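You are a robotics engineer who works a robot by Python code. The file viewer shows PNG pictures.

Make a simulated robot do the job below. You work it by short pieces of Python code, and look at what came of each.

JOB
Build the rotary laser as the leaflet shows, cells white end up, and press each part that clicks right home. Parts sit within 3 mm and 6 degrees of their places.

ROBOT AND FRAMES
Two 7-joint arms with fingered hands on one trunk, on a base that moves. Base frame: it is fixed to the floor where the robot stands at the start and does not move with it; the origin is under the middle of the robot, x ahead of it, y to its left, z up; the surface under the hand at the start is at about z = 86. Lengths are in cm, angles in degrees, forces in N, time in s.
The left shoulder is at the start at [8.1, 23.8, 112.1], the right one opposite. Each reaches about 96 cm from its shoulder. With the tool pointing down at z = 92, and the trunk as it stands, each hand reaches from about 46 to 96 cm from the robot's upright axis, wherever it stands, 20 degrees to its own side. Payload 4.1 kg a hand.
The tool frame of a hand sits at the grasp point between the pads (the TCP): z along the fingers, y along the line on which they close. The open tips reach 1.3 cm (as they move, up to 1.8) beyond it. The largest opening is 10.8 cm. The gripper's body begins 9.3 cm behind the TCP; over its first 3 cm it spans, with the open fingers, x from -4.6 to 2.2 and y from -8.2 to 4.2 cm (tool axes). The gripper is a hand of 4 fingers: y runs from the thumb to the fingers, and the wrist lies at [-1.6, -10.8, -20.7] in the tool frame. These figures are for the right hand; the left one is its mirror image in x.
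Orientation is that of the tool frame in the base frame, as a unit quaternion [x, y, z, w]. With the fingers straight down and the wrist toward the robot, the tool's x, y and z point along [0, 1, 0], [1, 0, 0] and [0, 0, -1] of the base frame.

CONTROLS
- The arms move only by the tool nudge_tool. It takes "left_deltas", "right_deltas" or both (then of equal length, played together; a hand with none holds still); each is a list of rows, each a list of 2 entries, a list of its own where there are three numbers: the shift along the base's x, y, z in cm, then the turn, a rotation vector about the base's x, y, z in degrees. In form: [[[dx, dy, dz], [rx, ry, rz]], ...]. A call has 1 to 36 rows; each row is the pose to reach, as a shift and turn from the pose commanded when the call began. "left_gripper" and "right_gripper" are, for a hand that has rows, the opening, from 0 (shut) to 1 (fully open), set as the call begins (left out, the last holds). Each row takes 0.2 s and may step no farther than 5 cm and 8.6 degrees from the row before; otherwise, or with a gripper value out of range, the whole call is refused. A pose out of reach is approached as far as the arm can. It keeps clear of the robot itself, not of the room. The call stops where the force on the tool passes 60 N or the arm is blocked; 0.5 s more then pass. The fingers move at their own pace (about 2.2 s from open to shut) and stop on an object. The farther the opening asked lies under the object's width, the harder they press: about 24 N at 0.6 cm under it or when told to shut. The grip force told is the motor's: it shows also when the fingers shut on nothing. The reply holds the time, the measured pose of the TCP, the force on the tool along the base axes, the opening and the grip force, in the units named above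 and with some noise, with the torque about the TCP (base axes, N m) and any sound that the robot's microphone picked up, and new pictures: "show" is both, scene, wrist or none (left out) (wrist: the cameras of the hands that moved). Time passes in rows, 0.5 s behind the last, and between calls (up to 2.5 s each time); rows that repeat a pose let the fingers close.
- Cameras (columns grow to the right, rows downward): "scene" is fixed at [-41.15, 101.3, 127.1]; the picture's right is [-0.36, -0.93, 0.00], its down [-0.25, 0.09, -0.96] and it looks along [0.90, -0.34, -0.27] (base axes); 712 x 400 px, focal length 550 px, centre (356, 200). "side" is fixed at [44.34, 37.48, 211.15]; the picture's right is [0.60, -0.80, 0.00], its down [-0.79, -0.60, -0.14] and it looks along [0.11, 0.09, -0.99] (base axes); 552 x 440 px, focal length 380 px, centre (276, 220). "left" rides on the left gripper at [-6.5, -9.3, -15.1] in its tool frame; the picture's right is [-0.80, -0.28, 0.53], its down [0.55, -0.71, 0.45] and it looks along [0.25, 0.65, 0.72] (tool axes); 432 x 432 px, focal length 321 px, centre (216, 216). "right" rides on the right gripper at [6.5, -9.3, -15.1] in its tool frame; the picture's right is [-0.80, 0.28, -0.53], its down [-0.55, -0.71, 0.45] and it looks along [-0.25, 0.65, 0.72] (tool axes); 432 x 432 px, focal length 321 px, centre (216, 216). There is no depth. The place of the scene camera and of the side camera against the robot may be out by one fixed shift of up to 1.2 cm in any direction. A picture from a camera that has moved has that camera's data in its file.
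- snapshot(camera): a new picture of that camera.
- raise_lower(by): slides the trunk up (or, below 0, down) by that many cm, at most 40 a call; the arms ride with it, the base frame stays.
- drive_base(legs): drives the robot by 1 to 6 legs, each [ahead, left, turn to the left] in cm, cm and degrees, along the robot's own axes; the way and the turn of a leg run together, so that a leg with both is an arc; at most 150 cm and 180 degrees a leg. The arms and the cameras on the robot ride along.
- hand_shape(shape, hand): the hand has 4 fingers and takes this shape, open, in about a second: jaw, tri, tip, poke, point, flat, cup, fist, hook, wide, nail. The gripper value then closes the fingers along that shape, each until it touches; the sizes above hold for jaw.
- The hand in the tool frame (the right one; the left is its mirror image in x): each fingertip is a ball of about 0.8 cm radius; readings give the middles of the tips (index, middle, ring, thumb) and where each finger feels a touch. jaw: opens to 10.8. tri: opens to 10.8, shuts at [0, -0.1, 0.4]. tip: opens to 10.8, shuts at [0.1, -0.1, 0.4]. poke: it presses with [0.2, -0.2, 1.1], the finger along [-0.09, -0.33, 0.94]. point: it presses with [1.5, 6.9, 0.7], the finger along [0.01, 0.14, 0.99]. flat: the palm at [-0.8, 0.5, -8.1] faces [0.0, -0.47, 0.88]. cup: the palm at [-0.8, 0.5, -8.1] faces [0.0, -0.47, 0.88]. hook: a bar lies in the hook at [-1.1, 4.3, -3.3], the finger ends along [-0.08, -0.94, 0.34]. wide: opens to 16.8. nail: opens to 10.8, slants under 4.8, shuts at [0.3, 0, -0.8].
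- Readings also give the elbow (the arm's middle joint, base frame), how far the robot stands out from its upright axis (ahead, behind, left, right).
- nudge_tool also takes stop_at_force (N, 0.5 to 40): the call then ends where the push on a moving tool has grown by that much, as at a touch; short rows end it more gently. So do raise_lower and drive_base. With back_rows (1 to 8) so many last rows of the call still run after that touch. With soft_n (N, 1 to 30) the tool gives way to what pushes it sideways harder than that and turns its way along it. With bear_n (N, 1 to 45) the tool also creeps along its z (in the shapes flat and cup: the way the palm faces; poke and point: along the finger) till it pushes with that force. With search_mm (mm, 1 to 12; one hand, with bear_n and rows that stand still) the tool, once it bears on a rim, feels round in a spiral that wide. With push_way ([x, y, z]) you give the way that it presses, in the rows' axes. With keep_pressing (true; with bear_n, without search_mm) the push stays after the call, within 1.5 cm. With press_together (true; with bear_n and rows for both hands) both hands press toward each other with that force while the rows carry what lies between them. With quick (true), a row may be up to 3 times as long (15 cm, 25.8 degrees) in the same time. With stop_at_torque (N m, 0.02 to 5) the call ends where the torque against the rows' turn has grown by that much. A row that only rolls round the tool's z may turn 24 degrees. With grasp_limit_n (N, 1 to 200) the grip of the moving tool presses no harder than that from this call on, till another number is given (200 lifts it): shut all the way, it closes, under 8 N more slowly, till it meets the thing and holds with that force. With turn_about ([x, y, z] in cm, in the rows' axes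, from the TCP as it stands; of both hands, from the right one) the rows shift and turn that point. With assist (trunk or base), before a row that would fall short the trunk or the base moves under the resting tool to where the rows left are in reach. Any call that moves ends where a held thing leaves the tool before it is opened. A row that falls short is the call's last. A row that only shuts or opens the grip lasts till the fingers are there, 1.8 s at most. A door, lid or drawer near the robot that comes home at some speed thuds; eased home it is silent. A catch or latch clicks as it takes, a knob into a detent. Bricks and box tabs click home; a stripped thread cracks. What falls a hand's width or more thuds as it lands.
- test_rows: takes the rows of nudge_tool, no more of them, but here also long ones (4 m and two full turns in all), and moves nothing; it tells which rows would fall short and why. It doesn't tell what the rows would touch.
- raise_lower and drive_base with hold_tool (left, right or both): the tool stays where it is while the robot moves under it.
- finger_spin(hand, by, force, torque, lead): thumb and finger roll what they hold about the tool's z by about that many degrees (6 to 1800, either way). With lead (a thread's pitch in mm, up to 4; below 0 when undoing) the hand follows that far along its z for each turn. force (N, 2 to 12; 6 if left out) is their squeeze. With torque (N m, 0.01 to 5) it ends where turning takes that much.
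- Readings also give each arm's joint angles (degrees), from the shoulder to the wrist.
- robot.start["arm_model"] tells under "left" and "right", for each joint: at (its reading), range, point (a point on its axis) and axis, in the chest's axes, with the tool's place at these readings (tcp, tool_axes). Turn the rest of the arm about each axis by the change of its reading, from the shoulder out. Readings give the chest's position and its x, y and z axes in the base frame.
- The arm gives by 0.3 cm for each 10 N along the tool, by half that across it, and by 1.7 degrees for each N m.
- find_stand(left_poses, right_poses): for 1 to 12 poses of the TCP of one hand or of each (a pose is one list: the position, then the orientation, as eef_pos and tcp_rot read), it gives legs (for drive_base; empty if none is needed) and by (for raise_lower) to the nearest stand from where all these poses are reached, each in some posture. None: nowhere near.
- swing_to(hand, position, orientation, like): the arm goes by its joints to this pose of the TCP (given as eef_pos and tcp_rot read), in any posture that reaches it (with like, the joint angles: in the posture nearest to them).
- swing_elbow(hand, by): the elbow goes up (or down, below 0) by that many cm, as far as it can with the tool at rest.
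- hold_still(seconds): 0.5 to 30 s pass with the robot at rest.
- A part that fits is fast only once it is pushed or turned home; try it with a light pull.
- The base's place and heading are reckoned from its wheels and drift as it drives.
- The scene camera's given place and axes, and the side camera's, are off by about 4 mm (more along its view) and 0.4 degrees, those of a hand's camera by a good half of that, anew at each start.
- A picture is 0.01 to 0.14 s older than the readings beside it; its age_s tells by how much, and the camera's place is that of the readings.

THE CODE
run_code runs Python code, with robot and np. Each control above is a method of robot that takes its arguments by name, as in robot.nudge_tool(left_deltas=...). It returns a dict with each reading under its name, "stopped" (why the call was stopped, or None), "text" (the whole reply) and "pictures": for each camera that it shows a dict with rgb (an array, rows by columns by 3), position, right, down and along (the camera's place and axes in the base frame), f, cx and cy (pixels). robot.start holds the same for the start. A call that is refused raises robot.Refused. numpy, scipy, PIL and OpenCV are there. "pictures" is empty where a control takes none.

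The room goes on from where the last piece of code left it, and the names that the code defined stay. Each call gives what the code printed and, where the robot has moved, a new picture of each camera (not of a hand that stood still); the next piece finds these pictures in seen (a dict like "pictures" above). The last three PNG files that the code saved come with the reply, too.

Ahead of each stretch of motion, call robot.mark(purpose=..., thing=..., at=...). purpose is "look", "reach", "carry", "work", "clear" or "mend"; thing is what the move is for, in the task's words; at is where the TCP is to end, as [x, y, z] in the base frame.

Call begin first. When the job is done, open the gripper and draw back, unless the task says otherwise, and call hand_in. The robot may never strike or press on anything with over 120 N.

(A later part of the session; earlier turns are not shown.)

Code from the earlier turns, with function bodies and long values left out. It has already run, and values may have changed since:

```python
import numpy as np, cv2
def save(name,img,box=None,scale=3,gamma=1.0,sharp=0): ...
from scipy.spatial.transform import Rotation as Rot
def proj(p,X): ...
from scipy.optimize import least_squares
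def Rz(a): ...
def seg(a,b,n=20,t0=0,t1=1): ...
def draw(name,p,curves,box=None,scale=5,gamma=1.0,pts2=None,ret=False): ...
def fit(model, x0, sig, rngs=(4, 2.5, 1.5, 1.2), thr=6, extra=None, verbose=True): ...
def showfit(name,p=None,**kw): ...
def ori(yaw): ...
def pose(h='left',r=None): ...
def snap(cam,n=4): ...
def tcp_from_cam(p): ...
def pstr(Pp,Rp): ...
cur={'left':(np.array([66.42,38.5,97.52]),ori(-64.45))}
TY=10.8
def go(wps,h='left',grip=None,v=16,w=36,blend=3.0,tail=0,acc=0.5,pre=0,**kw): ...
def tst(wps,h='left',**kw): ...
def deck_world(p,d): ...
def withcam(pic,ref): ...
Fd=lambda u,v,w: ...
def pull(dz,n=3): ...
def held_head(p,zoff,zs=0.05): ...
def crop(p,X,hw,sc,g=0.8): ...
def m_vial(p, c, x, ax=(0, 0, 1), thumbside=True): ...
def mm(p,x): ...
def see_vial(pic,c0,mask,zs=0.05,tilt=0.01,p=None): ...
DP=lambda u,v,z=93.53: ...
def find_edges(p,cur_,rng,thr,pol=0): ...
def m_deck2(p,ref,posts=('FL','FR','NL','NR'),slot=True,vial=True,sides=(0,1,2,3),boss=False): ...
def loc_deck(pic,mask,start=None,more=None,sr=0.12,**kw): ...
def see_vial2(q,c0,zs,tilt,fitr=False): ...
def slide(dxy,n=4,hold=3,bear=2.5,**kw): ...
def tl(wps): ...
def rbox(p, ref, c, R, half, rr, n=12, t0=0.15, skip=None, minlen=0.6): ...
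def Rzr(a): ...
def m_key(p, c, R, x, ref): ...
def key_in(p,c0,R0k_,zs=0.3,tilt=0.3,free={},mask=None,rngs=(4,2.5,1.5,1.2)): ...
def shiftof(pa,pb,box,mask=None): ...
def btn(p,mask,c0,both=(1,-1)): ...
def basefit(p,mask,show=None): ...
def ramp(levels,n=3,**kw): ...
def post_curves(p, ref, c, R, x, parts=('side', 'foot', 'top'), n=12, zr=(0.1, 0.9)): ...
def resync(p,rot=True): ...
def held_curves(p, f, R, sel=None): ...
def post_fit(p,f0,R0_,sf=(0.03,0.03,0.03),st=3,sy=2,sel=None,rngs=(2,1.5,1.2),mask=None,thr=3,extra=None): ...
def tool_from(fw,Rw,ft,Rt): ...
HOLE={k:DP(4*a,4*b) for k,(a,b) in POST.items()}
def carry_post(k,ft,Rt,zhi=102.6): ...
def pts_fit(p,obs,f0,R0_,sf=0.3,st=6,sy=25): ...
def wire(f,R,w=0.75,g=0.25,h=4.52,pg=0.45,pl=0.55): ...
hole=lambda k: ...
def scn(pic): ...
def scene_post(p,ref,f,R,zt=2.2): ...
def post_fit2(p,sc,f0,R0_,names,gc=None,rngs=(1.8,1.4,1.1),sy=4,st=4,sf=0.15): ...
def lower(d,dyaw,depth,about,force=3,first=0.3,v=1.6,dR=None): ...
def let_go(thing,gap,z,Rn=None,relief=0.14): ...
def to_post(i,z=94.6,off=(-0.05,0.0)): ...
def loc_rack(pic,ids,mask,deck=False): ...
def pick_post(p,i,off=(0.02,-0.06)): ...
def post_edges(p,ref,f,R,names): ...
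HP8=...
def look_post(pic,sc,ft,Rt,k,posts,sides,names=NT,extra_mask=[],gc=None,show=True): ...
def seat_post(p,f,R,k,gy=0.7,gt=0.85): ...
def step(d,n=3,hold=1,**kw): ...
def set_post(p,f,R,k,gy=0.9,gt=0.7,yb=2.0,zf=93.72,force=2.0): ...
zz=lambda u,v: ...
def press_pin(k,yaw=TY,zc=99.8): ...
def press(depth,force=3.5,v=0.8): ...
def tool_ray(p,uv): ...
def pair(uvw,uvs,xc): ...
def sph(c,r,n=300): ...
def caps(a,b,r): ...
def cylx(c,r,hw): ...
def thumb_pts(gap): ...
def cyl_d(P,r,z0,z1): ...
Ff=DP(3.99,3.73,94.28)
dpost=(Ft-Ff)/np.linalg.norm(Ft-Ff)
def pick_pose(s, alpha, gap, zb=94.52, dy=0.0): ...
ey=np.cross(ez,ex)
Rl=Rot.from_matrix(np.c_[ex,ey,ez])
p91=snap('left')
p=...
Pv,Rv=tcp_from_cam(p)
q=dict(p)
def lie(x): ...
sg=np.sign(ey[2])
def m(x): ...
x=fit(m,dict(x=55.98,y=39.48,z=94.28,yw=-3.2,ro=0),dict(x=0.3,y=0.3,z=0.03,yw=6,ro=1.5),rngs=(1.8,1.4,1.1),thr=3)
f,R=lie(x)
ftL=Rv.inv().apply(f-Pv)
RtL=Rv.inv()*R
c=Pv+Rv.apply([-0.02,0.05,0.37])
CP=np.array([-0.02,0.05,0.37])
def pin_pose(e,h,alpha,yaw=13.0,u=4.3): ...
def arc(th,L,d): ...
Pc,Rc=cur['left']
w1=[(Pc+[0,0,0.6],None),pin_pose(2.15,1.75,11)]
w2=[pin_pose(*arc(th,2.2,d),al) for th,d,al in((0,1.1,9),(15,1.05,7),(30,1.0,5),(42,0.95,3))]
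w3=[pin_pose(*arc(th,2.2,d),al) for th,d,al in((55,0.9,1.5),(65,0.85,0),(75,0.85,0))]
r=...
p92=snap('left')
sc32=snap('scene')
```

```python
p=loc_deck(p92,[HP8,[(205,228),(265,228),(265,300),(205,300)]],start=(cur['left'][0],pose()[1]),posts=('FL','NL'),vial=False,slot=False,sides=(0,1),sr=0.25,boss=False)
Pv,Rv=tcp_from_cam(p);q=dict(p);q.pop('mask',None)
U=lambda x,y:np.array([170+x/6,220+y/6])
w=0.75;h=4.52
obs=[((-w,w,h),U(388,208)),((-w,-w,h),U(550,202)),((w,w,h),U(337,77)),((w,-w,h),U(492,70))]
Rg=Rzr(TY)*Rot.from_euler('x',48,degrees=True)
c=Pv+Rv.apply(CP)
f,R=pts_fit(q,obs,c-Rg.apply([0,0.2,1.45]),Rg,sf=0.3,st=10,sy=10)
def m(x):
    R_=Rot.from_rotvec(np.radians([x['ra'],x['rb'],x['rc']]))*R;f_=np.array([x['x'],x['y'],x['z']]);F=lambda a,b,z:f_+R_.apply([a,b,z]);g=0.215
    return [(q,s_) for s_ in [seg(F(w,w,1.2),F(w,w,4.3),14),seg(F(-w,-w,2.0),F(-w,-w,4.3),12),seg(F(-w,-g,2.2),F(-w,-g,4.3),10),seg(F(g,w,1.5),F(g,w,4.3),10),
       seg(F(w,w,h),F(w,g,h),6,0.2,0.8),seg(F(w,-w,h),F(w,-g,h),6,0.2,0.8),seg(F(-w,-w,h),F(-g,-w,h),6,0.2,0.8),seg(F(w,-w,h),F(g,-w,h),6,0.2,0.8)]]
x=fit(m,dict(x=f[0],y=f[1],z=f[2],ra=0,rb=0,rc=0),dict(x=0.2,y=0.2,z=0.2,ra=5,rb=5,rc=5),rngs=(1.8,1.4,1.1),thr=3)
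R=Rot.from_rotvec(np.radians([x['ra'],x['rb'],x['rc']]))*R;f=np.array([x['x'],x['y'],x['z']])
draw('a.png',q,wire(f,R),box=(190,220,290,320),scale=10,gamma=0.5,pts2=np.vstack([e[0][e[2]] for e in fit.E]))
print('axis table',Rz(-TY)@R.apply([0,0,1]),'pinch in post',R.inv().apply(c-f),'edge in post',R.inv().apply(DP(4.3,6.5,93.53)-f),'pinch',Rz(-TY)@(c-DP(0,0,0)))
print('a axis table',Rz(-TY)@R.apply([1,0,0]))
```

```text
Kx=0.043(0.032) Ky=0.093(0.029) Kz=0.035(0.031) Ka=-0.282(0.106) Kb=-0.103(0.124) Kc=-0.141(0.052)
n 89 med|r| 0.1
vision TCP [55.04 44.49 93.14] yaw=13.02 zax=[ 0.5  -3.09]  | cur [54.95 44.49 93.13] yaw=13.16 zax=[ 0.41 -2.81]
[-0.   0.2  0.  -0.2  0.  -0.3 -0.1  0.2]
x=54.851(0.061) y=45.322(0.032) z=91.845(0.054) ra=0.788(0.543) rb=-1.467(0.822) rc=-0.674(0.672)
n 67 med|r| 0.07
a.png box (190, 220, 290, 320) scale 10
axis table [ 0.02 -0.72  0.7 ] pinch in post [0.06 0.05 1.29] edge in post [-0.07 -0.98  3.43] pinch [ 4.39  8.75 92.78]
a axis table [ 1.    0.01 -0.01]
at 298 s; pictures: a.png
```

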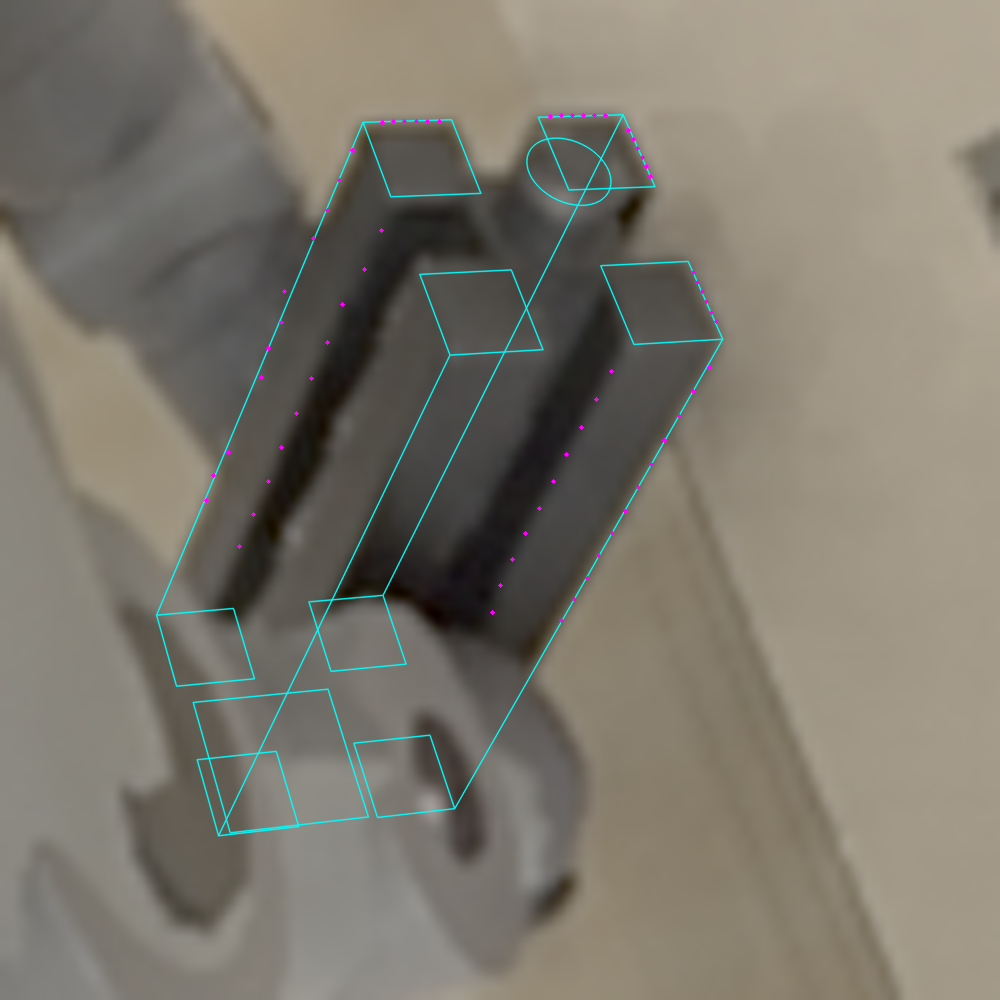

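```python
resync(p,rot=False)
w3=[pin_pose(*arc(th,2.2,d),al,u=4.39) for th,d,al in((55,0.85,1.5),(65,0.82,0),(74,0.8,0))]
r=go(w3,v=1.6,w=20,blend=0.3,acc=0.3,stop_at_force=3.5);print(r.get('heard'),r.get('left_touch'))
p93=snap('left'); sc33=snap('scene')
save('a.png',p93['rgb'],box=(170,220,330,380),scale=6,gamma=0.6)
save('b.png',sc33['rgb'],box=(410,160,510,240),scale=10,gamma=0.7)
```

```text
t=300.1 stop=None pos=[55.27 43.77 91.83] yaw=13.07 z_axis=[-0.3 -0.2] F=[-0.4, 0.5, 1.1] T=[-0.01, -0.02, -0.02] gap=1.25 grip=3.4
   | left_touch: [[0.02, 0.8, 0.33], -, -, [-0.02, -0.73, 0.27]]
   | left joints allow a turn about the tool's z of: [230.0, -200.0]
None [[0.02, 0.8, 0.33], None, None, [-0.02, -0.73, 0.27]]
at 300 s; pictures: scene, left, side, a.png, b.png
```

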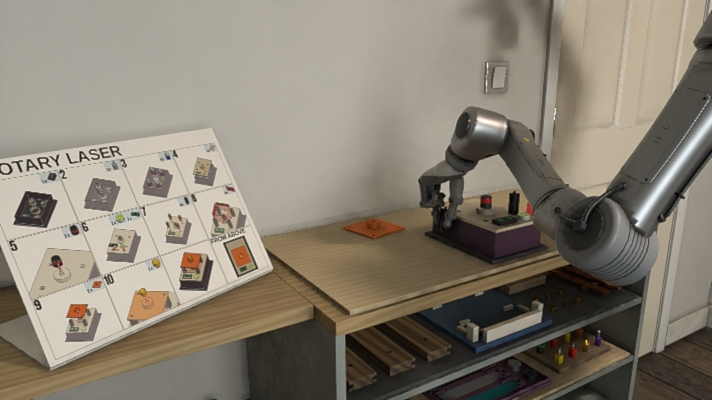

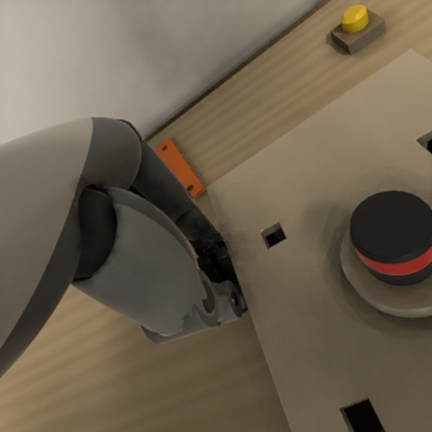

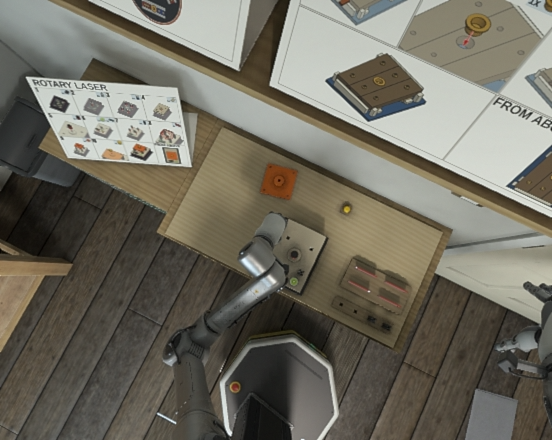

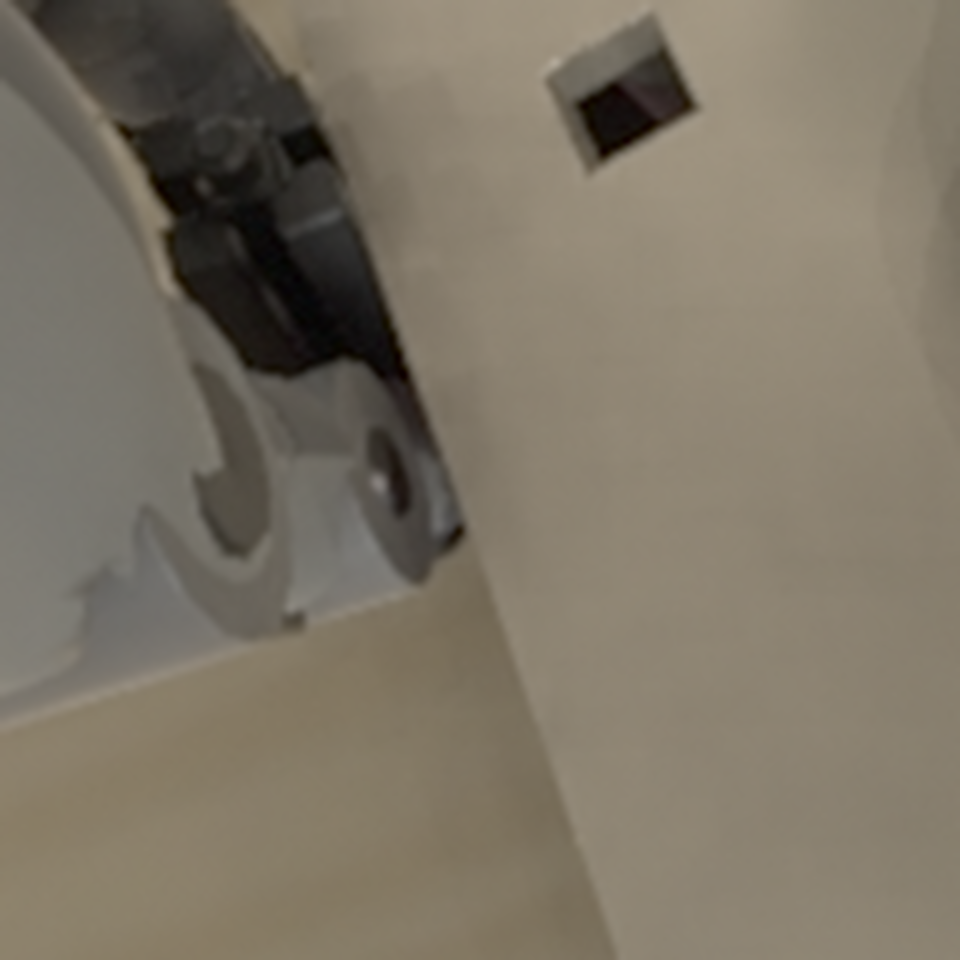

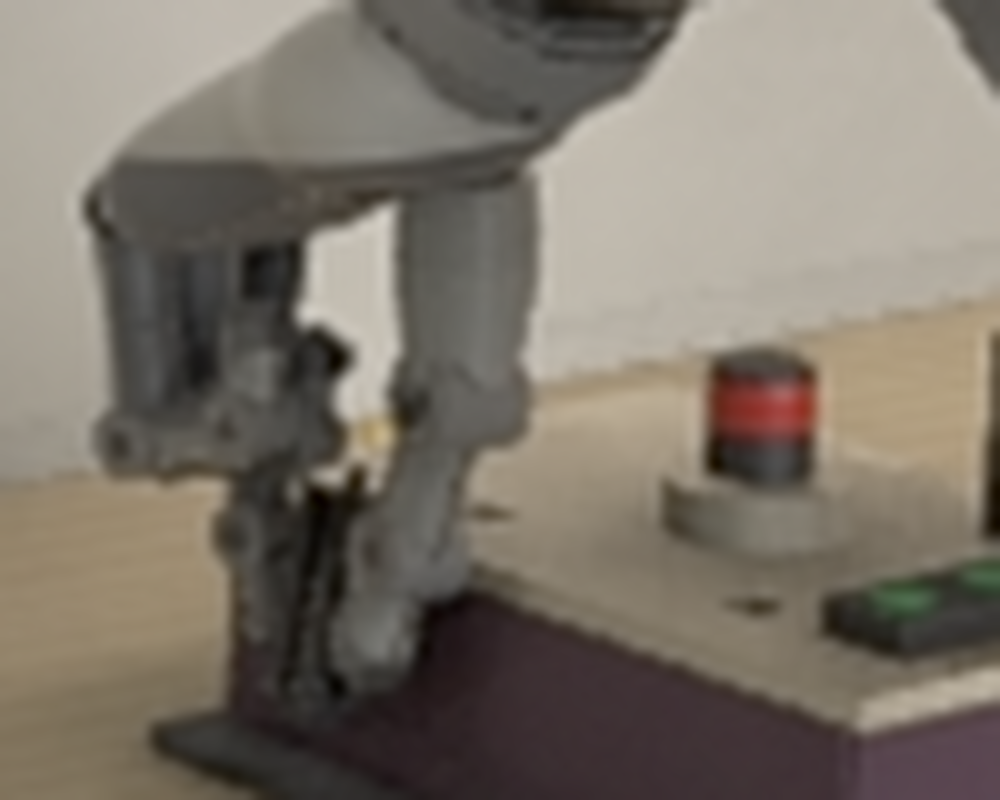

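```python
p=loc_deck(p93,[HP8,[(185,228),(235,228),(252,310),(205,310)]],start=(cur['left'][0],pose()[1]),posts=('FL','NL'),vial=False,slot=False,sides=(0,1),sr=0.25,boss=False)
Pv,Rv=tcp_from_cam(p);q=dict(p);q.pop('mask',None)
c=Pv+Rv.apply(CP);print('pinch',Rz(-TY)@(c-DP(0,0,0)))
Rg=Rzr(TY)*Rot.from_euler('x',16,degrees=True)
fg=c-Rg.apply([0,0.0,1.35])
draw('a.png',q,wire(fg,Rg),box=(180,220,260,310),scale=12,gamma=0.4)
save('b.png',q['rgb'],box=(180,220,260,310),scale=12,gamma=0.4)
```

```text
Kx=-0.083(0.028) Ky=0.124(0.022) Kz=-0.044(0.028) Ka=-0.144(0.090) Kb=-0.188(0.116) Kc=-0.103(0.051)
n 82 med|r| 0.07
vision TCP [55.19 43.68 91.97] yaw=12.97 zax=[-0.12 -0.34]  | cur [55.21 43.61 92.01] yaw=13.07 zax=[-0.3 -0.2]
pinch [ 4.38  7.95 91.6 ]
a.png box (180, 220, 260, 310) scale 12
at 300 s; pictures: a.png, b.png
```

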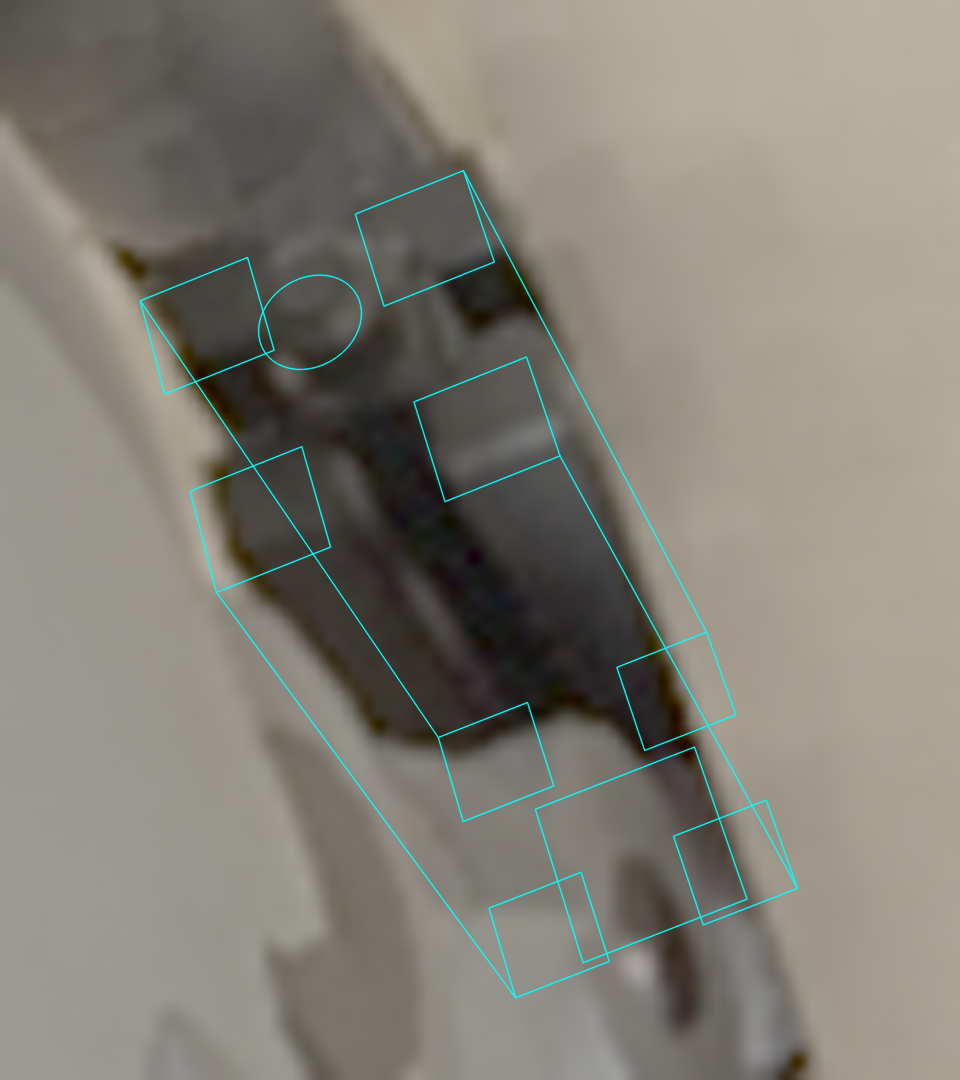

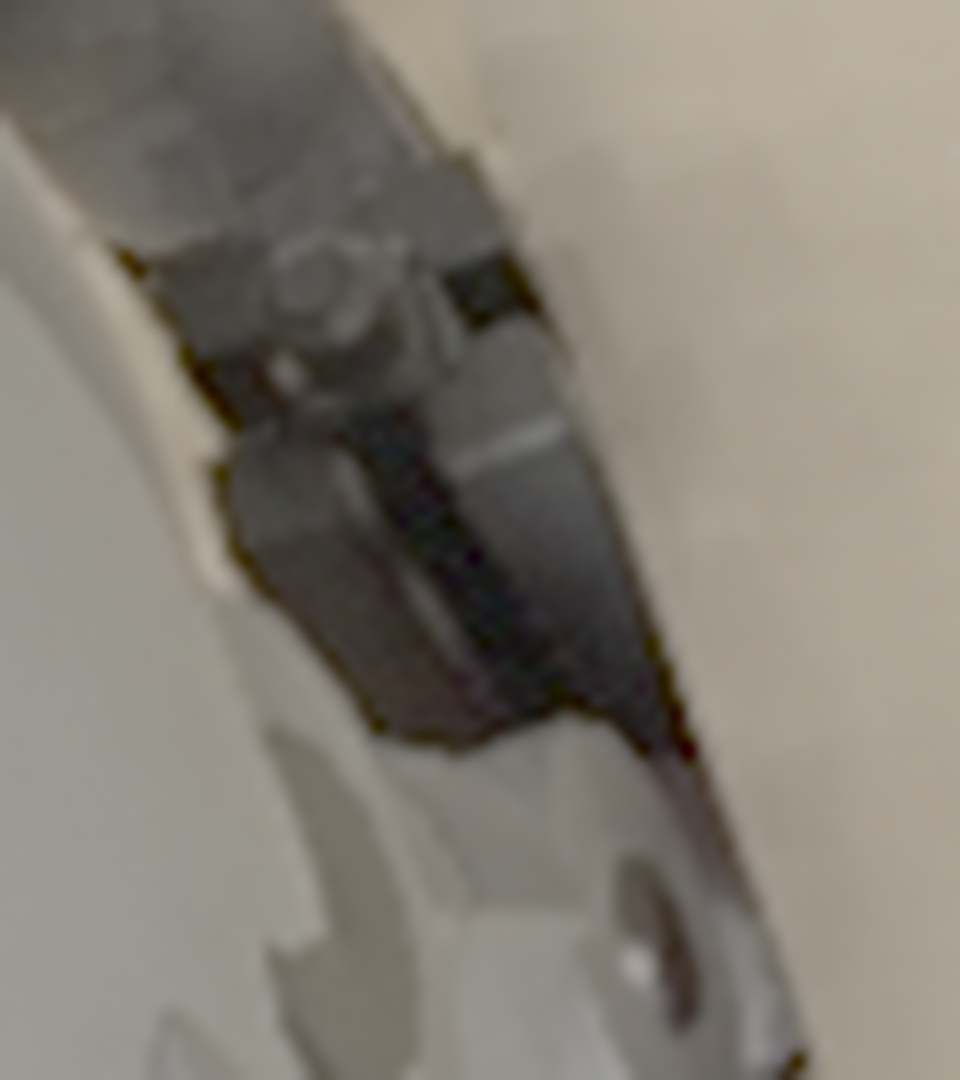

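```python
U=lambda x,y:np.array([180+x/12,220+y/12])
obs=[((-w,-w,h),U(570,427)),((-w,w,h),U(238,555)),((w,-w,h),U(468,150)),((0,0,h+0.45),U(318,285)),((-w,-0.23,h),U(455,472))]
s=scn(sc33)
def g_(v): return v[:3],Rot.from_rotvec(np.radians(v[3:]))*Rg
def fn(v):
    f,R=g_(v);pc=R.inv().apply(c-f);ed=R.inv().apply(DP(4.38,6.5,93.53)-f)
    return np.r_[np.concatenate([(proj(q,(f+R.apply(a))[None])[0]-uv)/0.6 for a,uv in obs]),pc[0]/0.1,pc[1]/0.08,(ed[1]+0.75)/0.1,(pc[2]-1.35)/0.2,v[3:]/5]
so=least_squares(fn,np.r_[fg,0,0,0]);print(np.round(so.fun,1));f,R=g_(so.x)
print('axis table',Rz(-TY)@R.apply([0,0,57.3]),'pinch in post',R.inv().apply(c-f),'edge',R.inv().apply(DP(4.38,6.5,93.53)-f),'a',Rz(-TY)@R.apply([57.3,0,0]))
draw('a.png',q,wire(f,R),box=(180,220,260,310),scale=12,gamma=0.4)
draw('b.png',s,wire(f,R),box=(425,195,465,240),scale=22,gamma=0.5)
ftF=Rv.inv().apply(f-Pv);RtF=Rv.inv()*R;print(ftF,RtF.apply([0,0,57.3]))
```

```text
[ 0.3 -0.8 -1.1  0.7  0.4 -0.2  0.7  0.7 -0.2 -0.4 -0.2  0.  -0.5  0.1  0.2  0.3  0.4]
axis table [  1.8  -17.03  54.68] pinch in post [-0.02  0.    1.37] edge [-0.12 -0.8   3.64] a [57.26  1.8  -1.33]
a.png box (180, 220, 260, 310) scale 12
b.png box (425, 195, 465, 240) scale 22
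[0.39 0.05 1.68] [-17.38   0.97 -54.59]
at 300 s; pictures: a.png, b.png
```

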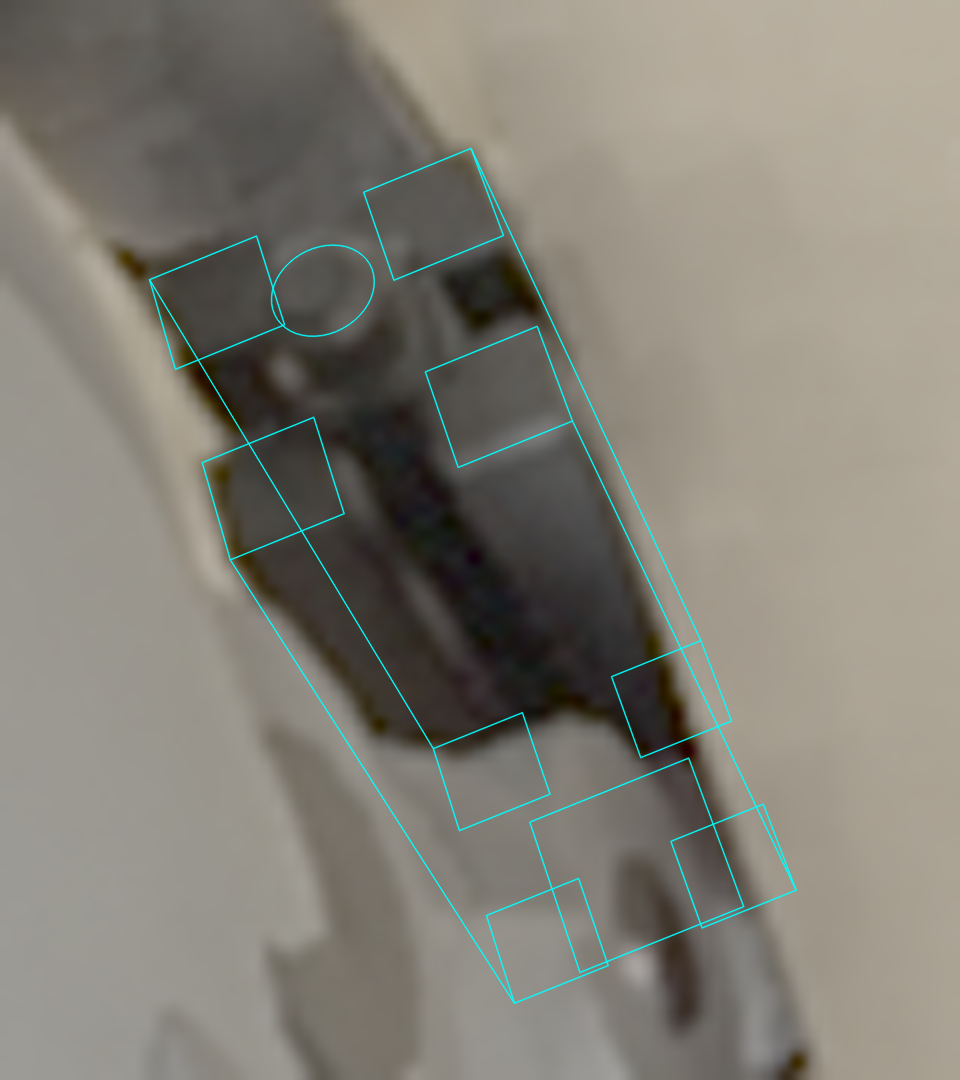

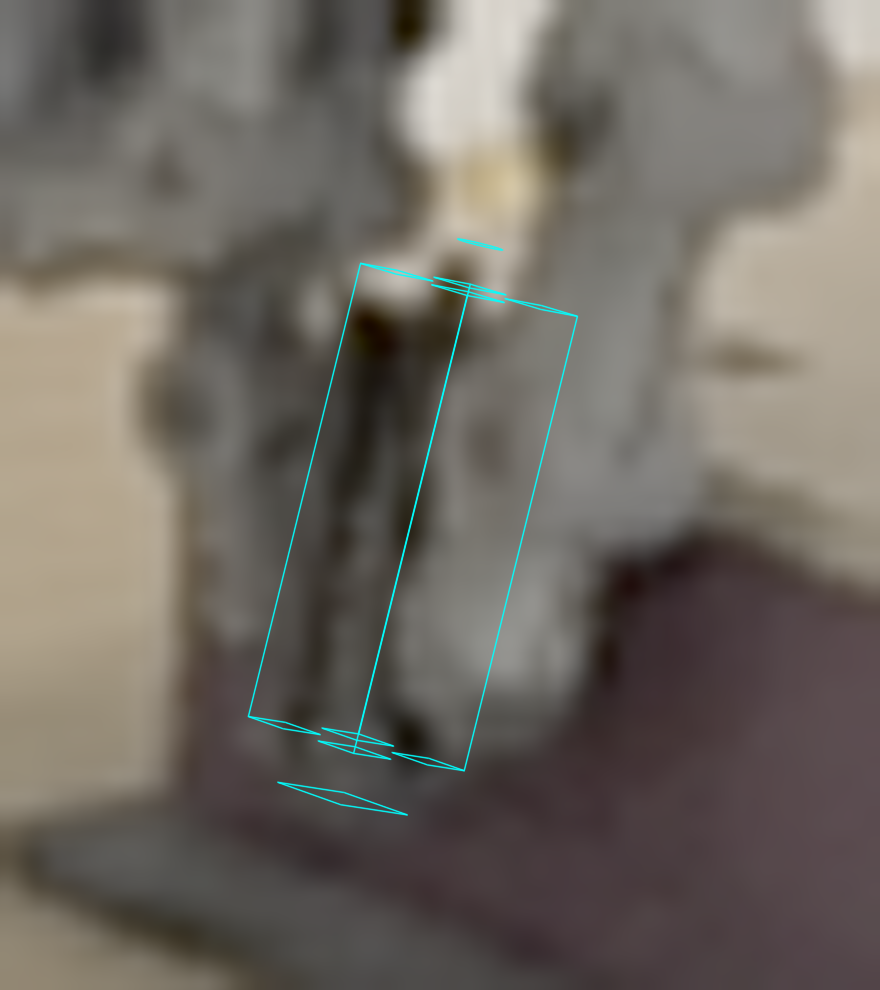

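```python
def fn2(v):
    f,R=g_(v);return np.r_[fn(v),(proj(s,(f+R.apply([0,0,h+0.45]))[None])[0]-[445.7,206.7])/0.4]
so=least_squares(fn2,so.x);print(np.round(so.fun,1));f,R=g_(so.x)
print('axis table',Rz(-TY)@R.apply([0,0,57.3]),'pinch in post',R.inv().apply(c-f),'a',Rz(-TY)@R.apply([57.3,0,0]))
ftF=Rv.inv().apply(f-Pv);RtF=Rv.inv()*R;print(ftF,RtF.apply([0,0,57.3]))
resync(p,rot=False)
Ph,Rh=tool_from(HOLE['FL']+[0,0,1.3],Rzr(TY),ftF,RtF);print(pstr(Ph,Rh))
Pc,Rc=cur['left'];V=Rzr(TY).apply([0,1,0])
wp=[(Pc+V*0.6+[0,0,0.5],None),(np.r_[(Pc+V*0.7)[:2],Ph[2]+0.6],Rh),(Ph+[0,0,0.6],None),(Ph,None)]
tst(wp)
robot.mark(purpose="mend",thing="fallen post",at=[float(t) for t in Ph-[0,0,1.3]])
r=go(wp,v=6,w=25,blend=0.8,acc=0.4,tail=1);print(r.get('heard'),r.get('left_touch'))
p94=snap('left'); sc34=snap('scene',8)
save('a.png',p94['rgb'],box=(180,220,280,330),scale=9,gamma=0.45)
save('b.png',sc34['rgb'],box=(430,175,490,225),scale=16,gamma=0.6)
```

```text
[-0.1 -1.1 -0.8  0.4  0.4  0.4  0.6  0.9 -0.4 -0.6 -0.8  0.2 -0.6  0.9  0.1  0.5  0.4  1.3  0. ]
axis table [  2.78 -16.53  54.79] pinch in post [-0.08  0.01  1.52] a [57.22  2.09 -2.27]
[0.42 0.08 1.83] [-16.91   1.97 -54.71]
[55.44 39.83 96.7 ] yaw=11.48 zax=[  5.21 -16.21]
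7 every row is in reach
t=302.9 stop=None pos=[55.59 39.6  96.48] yaw=11.58 z_axis=[  4.99 -16.24] F=[-0.6, 0.0, 0.2] T=[0.0, 0.04, 0.0] gap=1.22 grip=3.9
   | left_touch: [[0.11, 0.8, 0.44], -, -, [-0.04, -0.79, 0.3]]
   | left joints allow a turn about the tool's z of: [220.0, -210.0]
None [[0.11, 0.8, 0.44], None, None, [-0.04, -0.79, 0.3]]
at 303 s; pictures: scene, left, side, a.png, b.png
```

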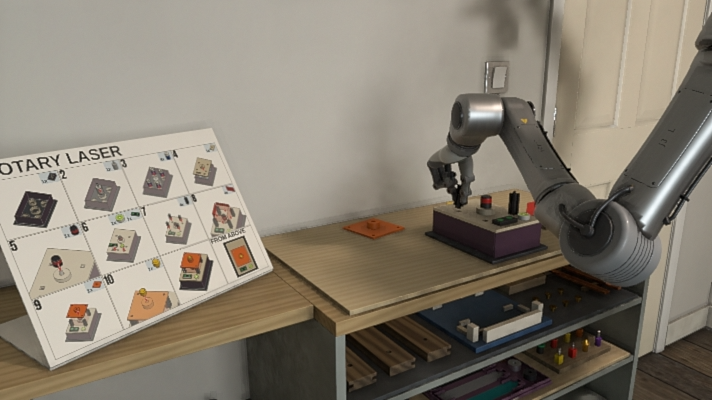

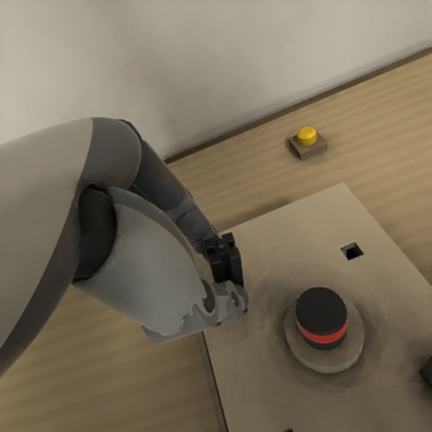

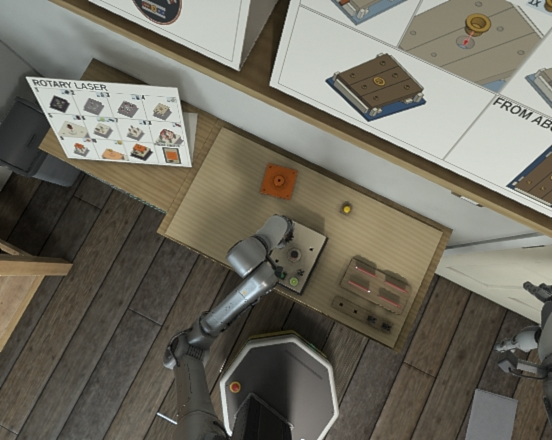

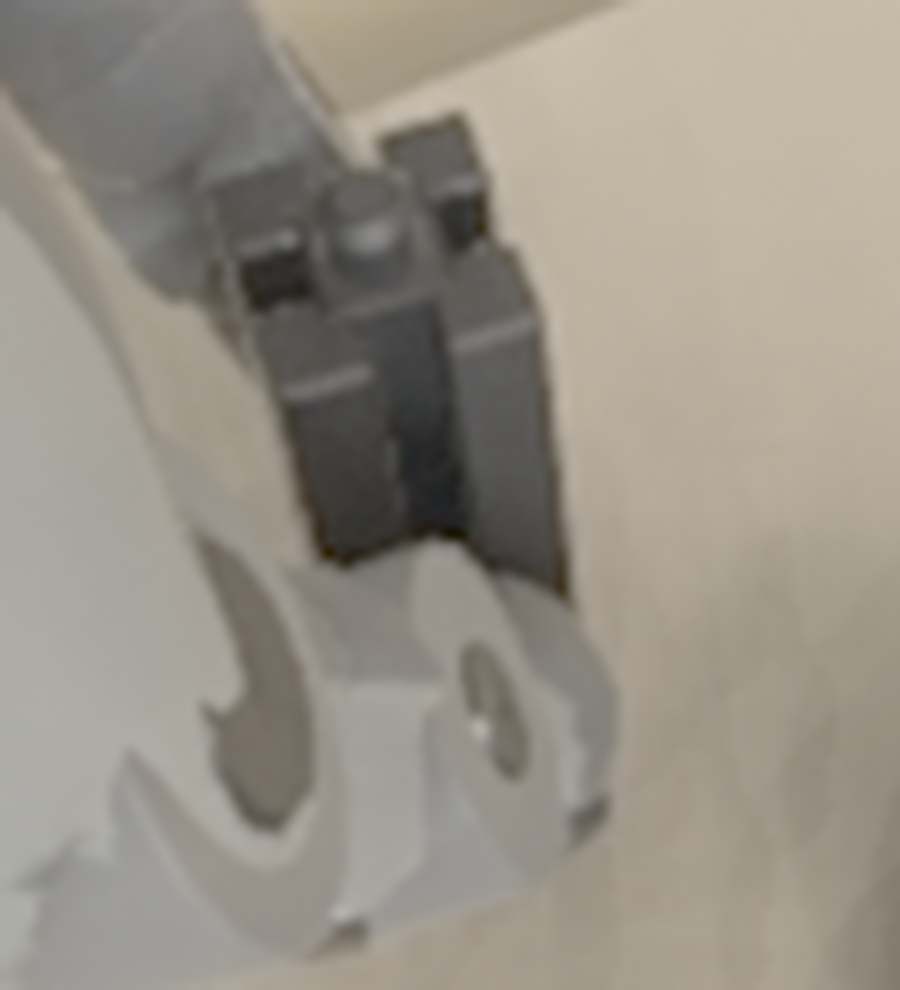

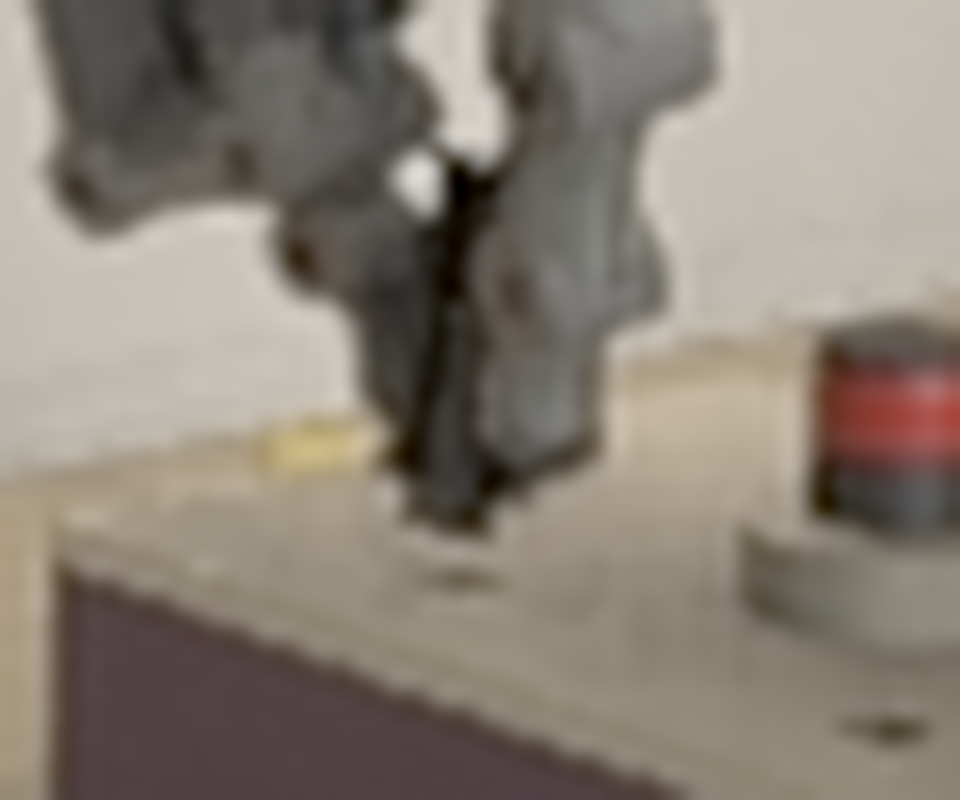

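```python
PM=[(195,228),(240,228),(250,300),(205,300)]
p=loc_deck(p94,[HP8,PM],start=(cur['left'][0],pose()[1]),posts=('FR',),vial=False,slot=False,sides=(0,1,3),sr=0.25,boss=False)
showfit('c.png',box=(110,110,432,432),scale=3.0,gamma=0.6)
Pv,Rv=tcp_from_cam(p);q=dict(p);q.pop('mask',None);c=Pv+Rv.apply(CP);s=scn(sc34)
U=lambda x,y:np.array([180+x/9,220+y/9])
obs=[((-w,-w,h),U(537,318)),((-w,w,h),U(281,402)),((w,-w,h),U(463,112)),((w,w,h),U(203,190)),((0,0,h+0.45),U(360,200))]
Rg=Rzr(TY)*Rot.from_euler('x',10,degrees=True);fg=c-Rg.apply([0,0,1.5])
def fn(v):
    f,R=g_(v);pc=R.inv().apply(c-f)
    return np.r_[np.concatenate([(proj(q,(f+R.apply(a))[None])[0]-uv)/0.6 for a,uv in obs]),pc[0]/0.1,pc[1]/0.08,(pc[2]-1.5)/0.15,v[3:]/8,(proj(s,(f+R.apply([0,0,-0.58]))[None])[0]-[430+448/16,175+527/16])/0.4]
so=least_squares(fn,np.r_[fg,0,0,0]);print(np.round(so.fun,1));f,R=g_(so.x)
def rep(f,R): print('axis table',Rz(-TY)@R.apply([0,0,57.3]),'pinch in post',R.inv().apply(c-f),'a',Rz(-TY)@R.apply([57.3,0,0]),'peg end off',Rz(-TY)@(f-R.apply([0,0,0.58])-HOLE['FL']))
rep(f,R)
def fit_low(q,s,f0,R0_,c,scene=True):
    RR=lambda x:Rot.from_rotvec(np.radians([x['ra'],x['rb'],x['rc']]))*R0_;FF=lambda x:np.array([x['x'],x['y'],x['z']])
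    def m(x):
        f_,R_=FF(x),RR(x);F=lambda a,b,z:f_+R_.apply([a,b,z]);g=0.215
        o=[(q,s_) for s_ in [seg(F(-w,-w,1.9),F(-w,-w,4.3),14),seg(F(-w,w,3.0),F(-w,w,4.3),8),seg(F(-w,-g,2.6),F(-w,-g,4.3),10),
           seg(F(w,w,h),F(w,g,h),6,0.2,0.8),seg(F(w,-w,h),F(w,-g,h),6,0.2,0.8),seg(F(-w,-w,h),F(-g,-w,h),6,0.2,0.8),seg(F(w,-w,h),F(g,-w,h),6,0.2,0.8)]]
        if scene: o+=[(s,seg(F(0.45,0.45,-0.58),F(0.45,0.45,0),4,0.25,0.75)),(s,seg(F(-0.45,-0.45,-0.58),F(-0.45,-0.45,0),4,0.25,0.75)),(s,seg(F(0.45,0.45,-0.58),F(-0.45,0.45,-0.58),4,0.3,0.8)),(s,seg(F(-0.45,-0.45,-0.58),F(-0.45,0.45,-0.58),4,0.3,0.8))]
        return o
    def ex(x):
        pc=RR(x).inv().apply(c-FF(x));return np.r_[pc[0]/0.07,pc[1]/0.05,(pc[2]-1.5)/0.15]
    x=fit(m,dict(x=f0[0],y=f0[1],z=f0[2],ra=0,rb=0,rc=0),dict(x=0.2,y=0.2,z=0.2,ra=5,rb=5,rc=5),rngs=(1.6,1.3,1.1),thr=3,extra=ex)
    return FF(x),RR(x)
f,R=fit_low(q,s,f,R,c);rep(f,R)
draw('a.png',q,wire(f,R)+[hole('FL')],box=(185,220,265,320),scale=10,gamma=0.45,pts2=np.vstack([e_[0][e_[2]] for m_,e_ in zip(fit.M,fit.E) if m_[0] is q]))
draw('b.png',s,wire(f,R)+[hole('FL')],box=(445,178,475,216),scale=26,gamma=0.6,pts2=np.vstack([e_[0][e_[2]] for m_,e_ in zip(fit.M,fit.E) if m_[0] is s]))
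```

```text
Kx=-0.049(0.053) Ky=-0.101(0.067) Kz=-0.035(0.034) Ka=-0.062(0.163) Kb=-0.217(0.132) Kc=-0.018(0.117)
n 67 med|r| 0.06
vision TCP [55.45 39.71 96.7 ] yaw=11.57 zax=[  5.19 -16.31]  | cur [55.44 39.83 96.7 ] yaw=11.58 zax=[  4.99 -16.24]
c.png box (110, 110, 432, 432) scale 3.0
[ 0.7 -0.  -0.7 -0.5 -1.4  0.2  0.7 -0.4  0.4  0.8  0.2  0.5 -0.3  0.1 -0.2  0.1 -0.   0. ]
axis table [ -1.9  -10.19  56.36] pinch in post [0.02 0.04 1.46] a [57.26  0.56  2.03] peg end off [-0.05  0.22  0.81]
x=55.605(0.054) y=39.773(0.024) z=94.895(0.033) ra=-0.204(0.333) rb=-0.609(0.771) rc=-1.041(0.525)
n 71 med|r| 0.1
axis table [-2.63 -9.84 56.39] pinch in post [-0.03  0.09  1.46] a [57.24 -0.47  2.59] peg end off [0.03 0.15 0.79]
a.png box (185, 220, 265, 320) scale 10
b.png box (445, 178, 475, 216) scale 26
at 303 s; pictures: c.png, a.png, b.png
```

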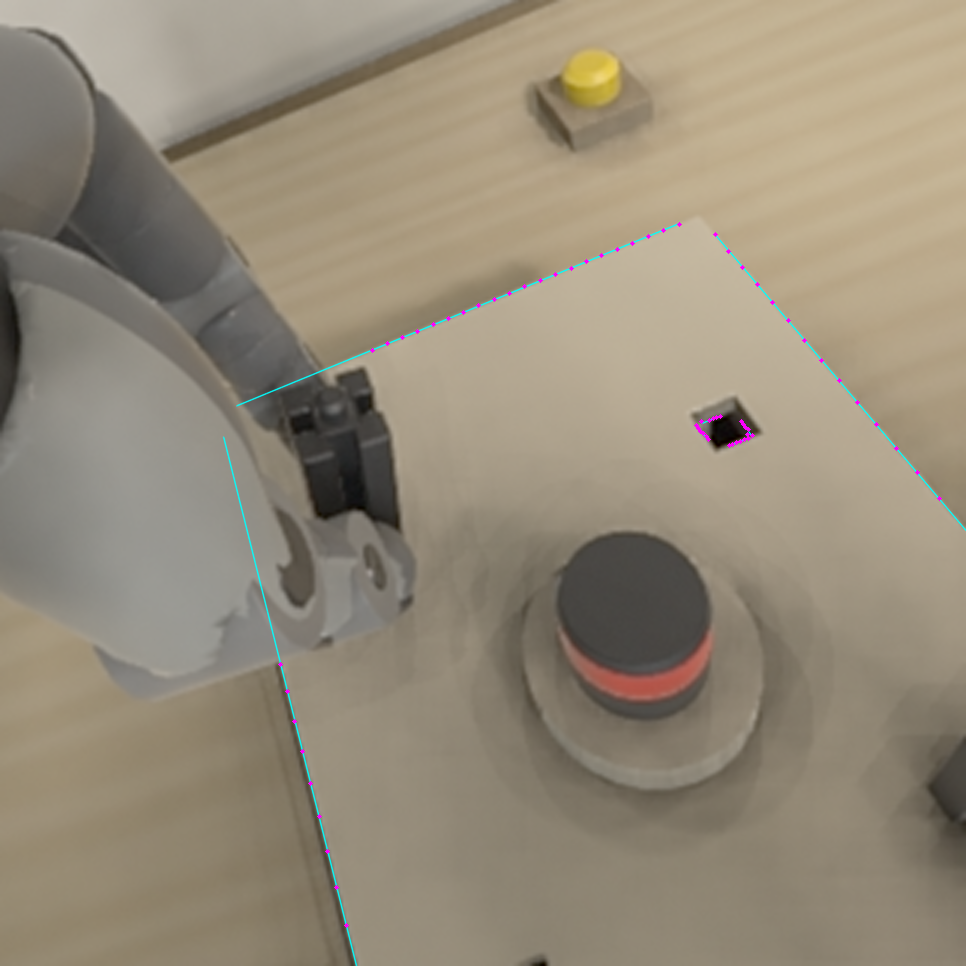

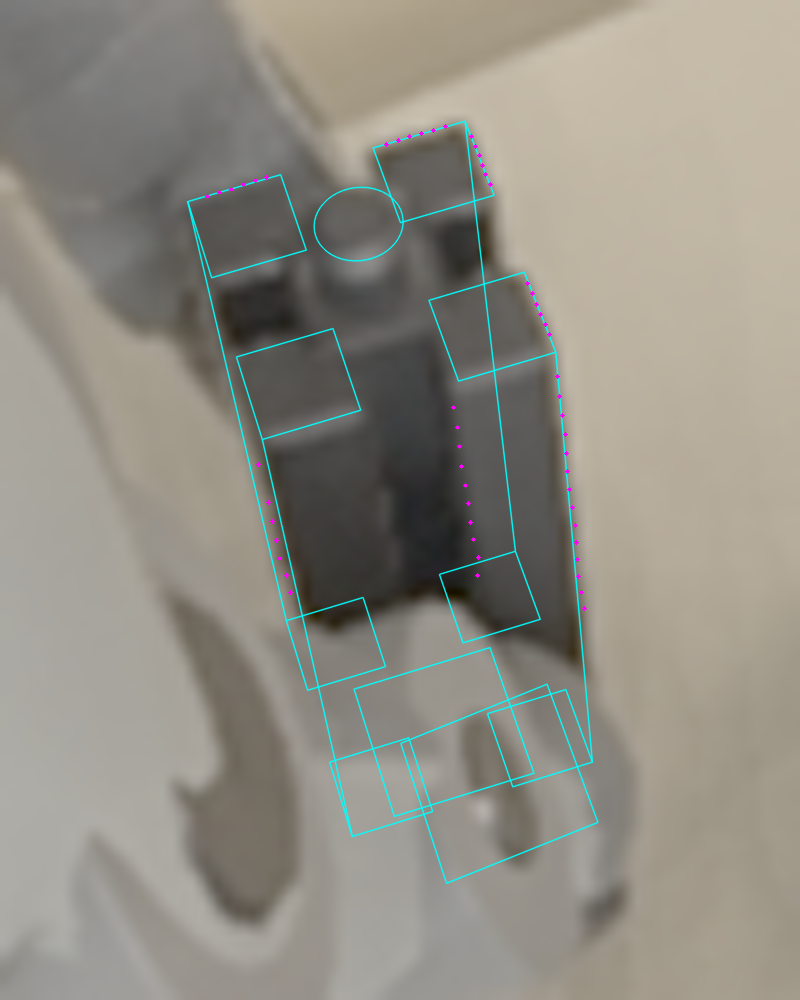

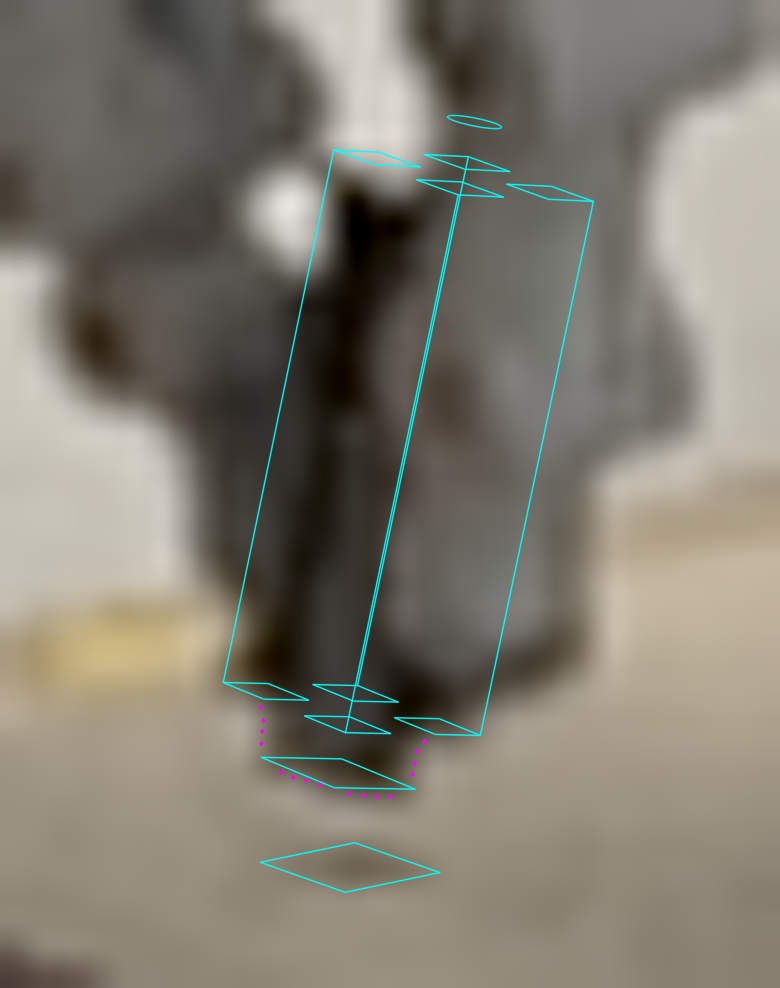

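```python
resync(p,rot=False)
up=Rzr(TY).apply([-1.9,-10.0,56.4]);up/=np.linalg.norm(up)
pe=f-R.apply([0,0,0.58])-[0,0,0.05]
dR=Rot.from_rotvec(np.cross(up,[0,0,1]))
d=(HOLE['FL']-pe)[:2]-Rzr(TY).apply([-0.02,0.02,0])[:2]
Pc,Rc=cur['left'];Pn=pe+dR.apply(Pc-pe)+[d[0],d[1],0]
r=go([(Pn-[0,0,pe[2]-93.53-0.3],dR*Rc)],v=3,w=16,acc=0.3,tail=1);print(r.get('heard'),r.get('left_touch'))
p95=snap('left',6); sc35=snap('scene',8)
ftF=Rv.inv().apply(f-Pv);RtF=Rv.inv()*R
p=loc_deck(p95,[HP8,PM],start=(cur['left'][0],pose()[1]),posts=('FR',),vial=False,slot=False,sides=(0,1,3),sr=0.25,boss=False)
showfit('c.png',box=(110,110,432,432),scale=3.0,gamma=0.6)
Pv,Rv=tcp_from_cam(p);q=dict(p);q.pop('mask',None);c=Pv+Rv.apply(CP);s=scn(sc35)
f,R=fit_low(q,s,Pv+Rv.apply(ftF),Rv*RtF,c);rep(f,R)
draw('a.png',q,wire(f,R)+[hole('FL')],box=(185,220,265,320),scale=10,gamma=0.45,pts2=np.vstack([e_[0][e_[2]] for m_,e_ in zip(fit.M,fit.E) if m_[0] is q]))
draw('b.png',s,wire(f,R)+[hole('FL')],box=(445,178,475,216),scale=26,gamma=0.6,pts2=np.vstack([e_[0][e_[2]] for m_,e_ in zip(fit.M,fit.E) if m_[0] is s]))
```

```text
t=304.3 stop=None pos=[55.55 40.04 96.03] yaw=11.59 z_axis=[  4.92 -25.69] F=[-1.0, -0.1, 0.5] T=[-0.03, -0.04, 0.01] gap=1.22 grip=3.8
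   | left_touch: [[0.07, 0.79, 0.46], -, -, [0.06, -0.84, 0.29]]
   | left joints allow a turn about the tool's z of: [200.0, -70.0]
None [[0.07, 0.79, 0.46], None, None, [0.06, -0.84, 0.29]]
Kx=-0.096(0.057) Ky=0.107(0.059) Kz=-0.081(0.045) Ka=0.003(0.149) Kb=-0.261(0.139) Kc=0.026(0.117)
n 69 med|r| 0.09
vision TCP [55.45 40.09 96.2 ] yaw=11.62 zax=[  5.17 -25.69]  | cur [55.47 39.97 96.24] yaw=11.59 zax=[  4.92 -25.69]
c.png box (110, 110, 432, 432) scale 3.0
x=55.603(0.058) y=39.818(0.024) z=94.414(0.057) ra=-0.156(0.320) rb=0.022(0.997) rc=-0.023(0.488)
n 64 med|r| 0.07
axis table [-0.71  0.23 57.3 ] pinch in post [-0.03  0.1   1.47] a [57.29 -0.3   0.71] peg end off [0.02 0.09 0.3 ]
a.png box (185, 220, 265, 320) scale 10
b.png box (445, 178, 475, 216) scale 26
at 304 s; pictures: scene, left, side, c.png, a.png, b.png
```

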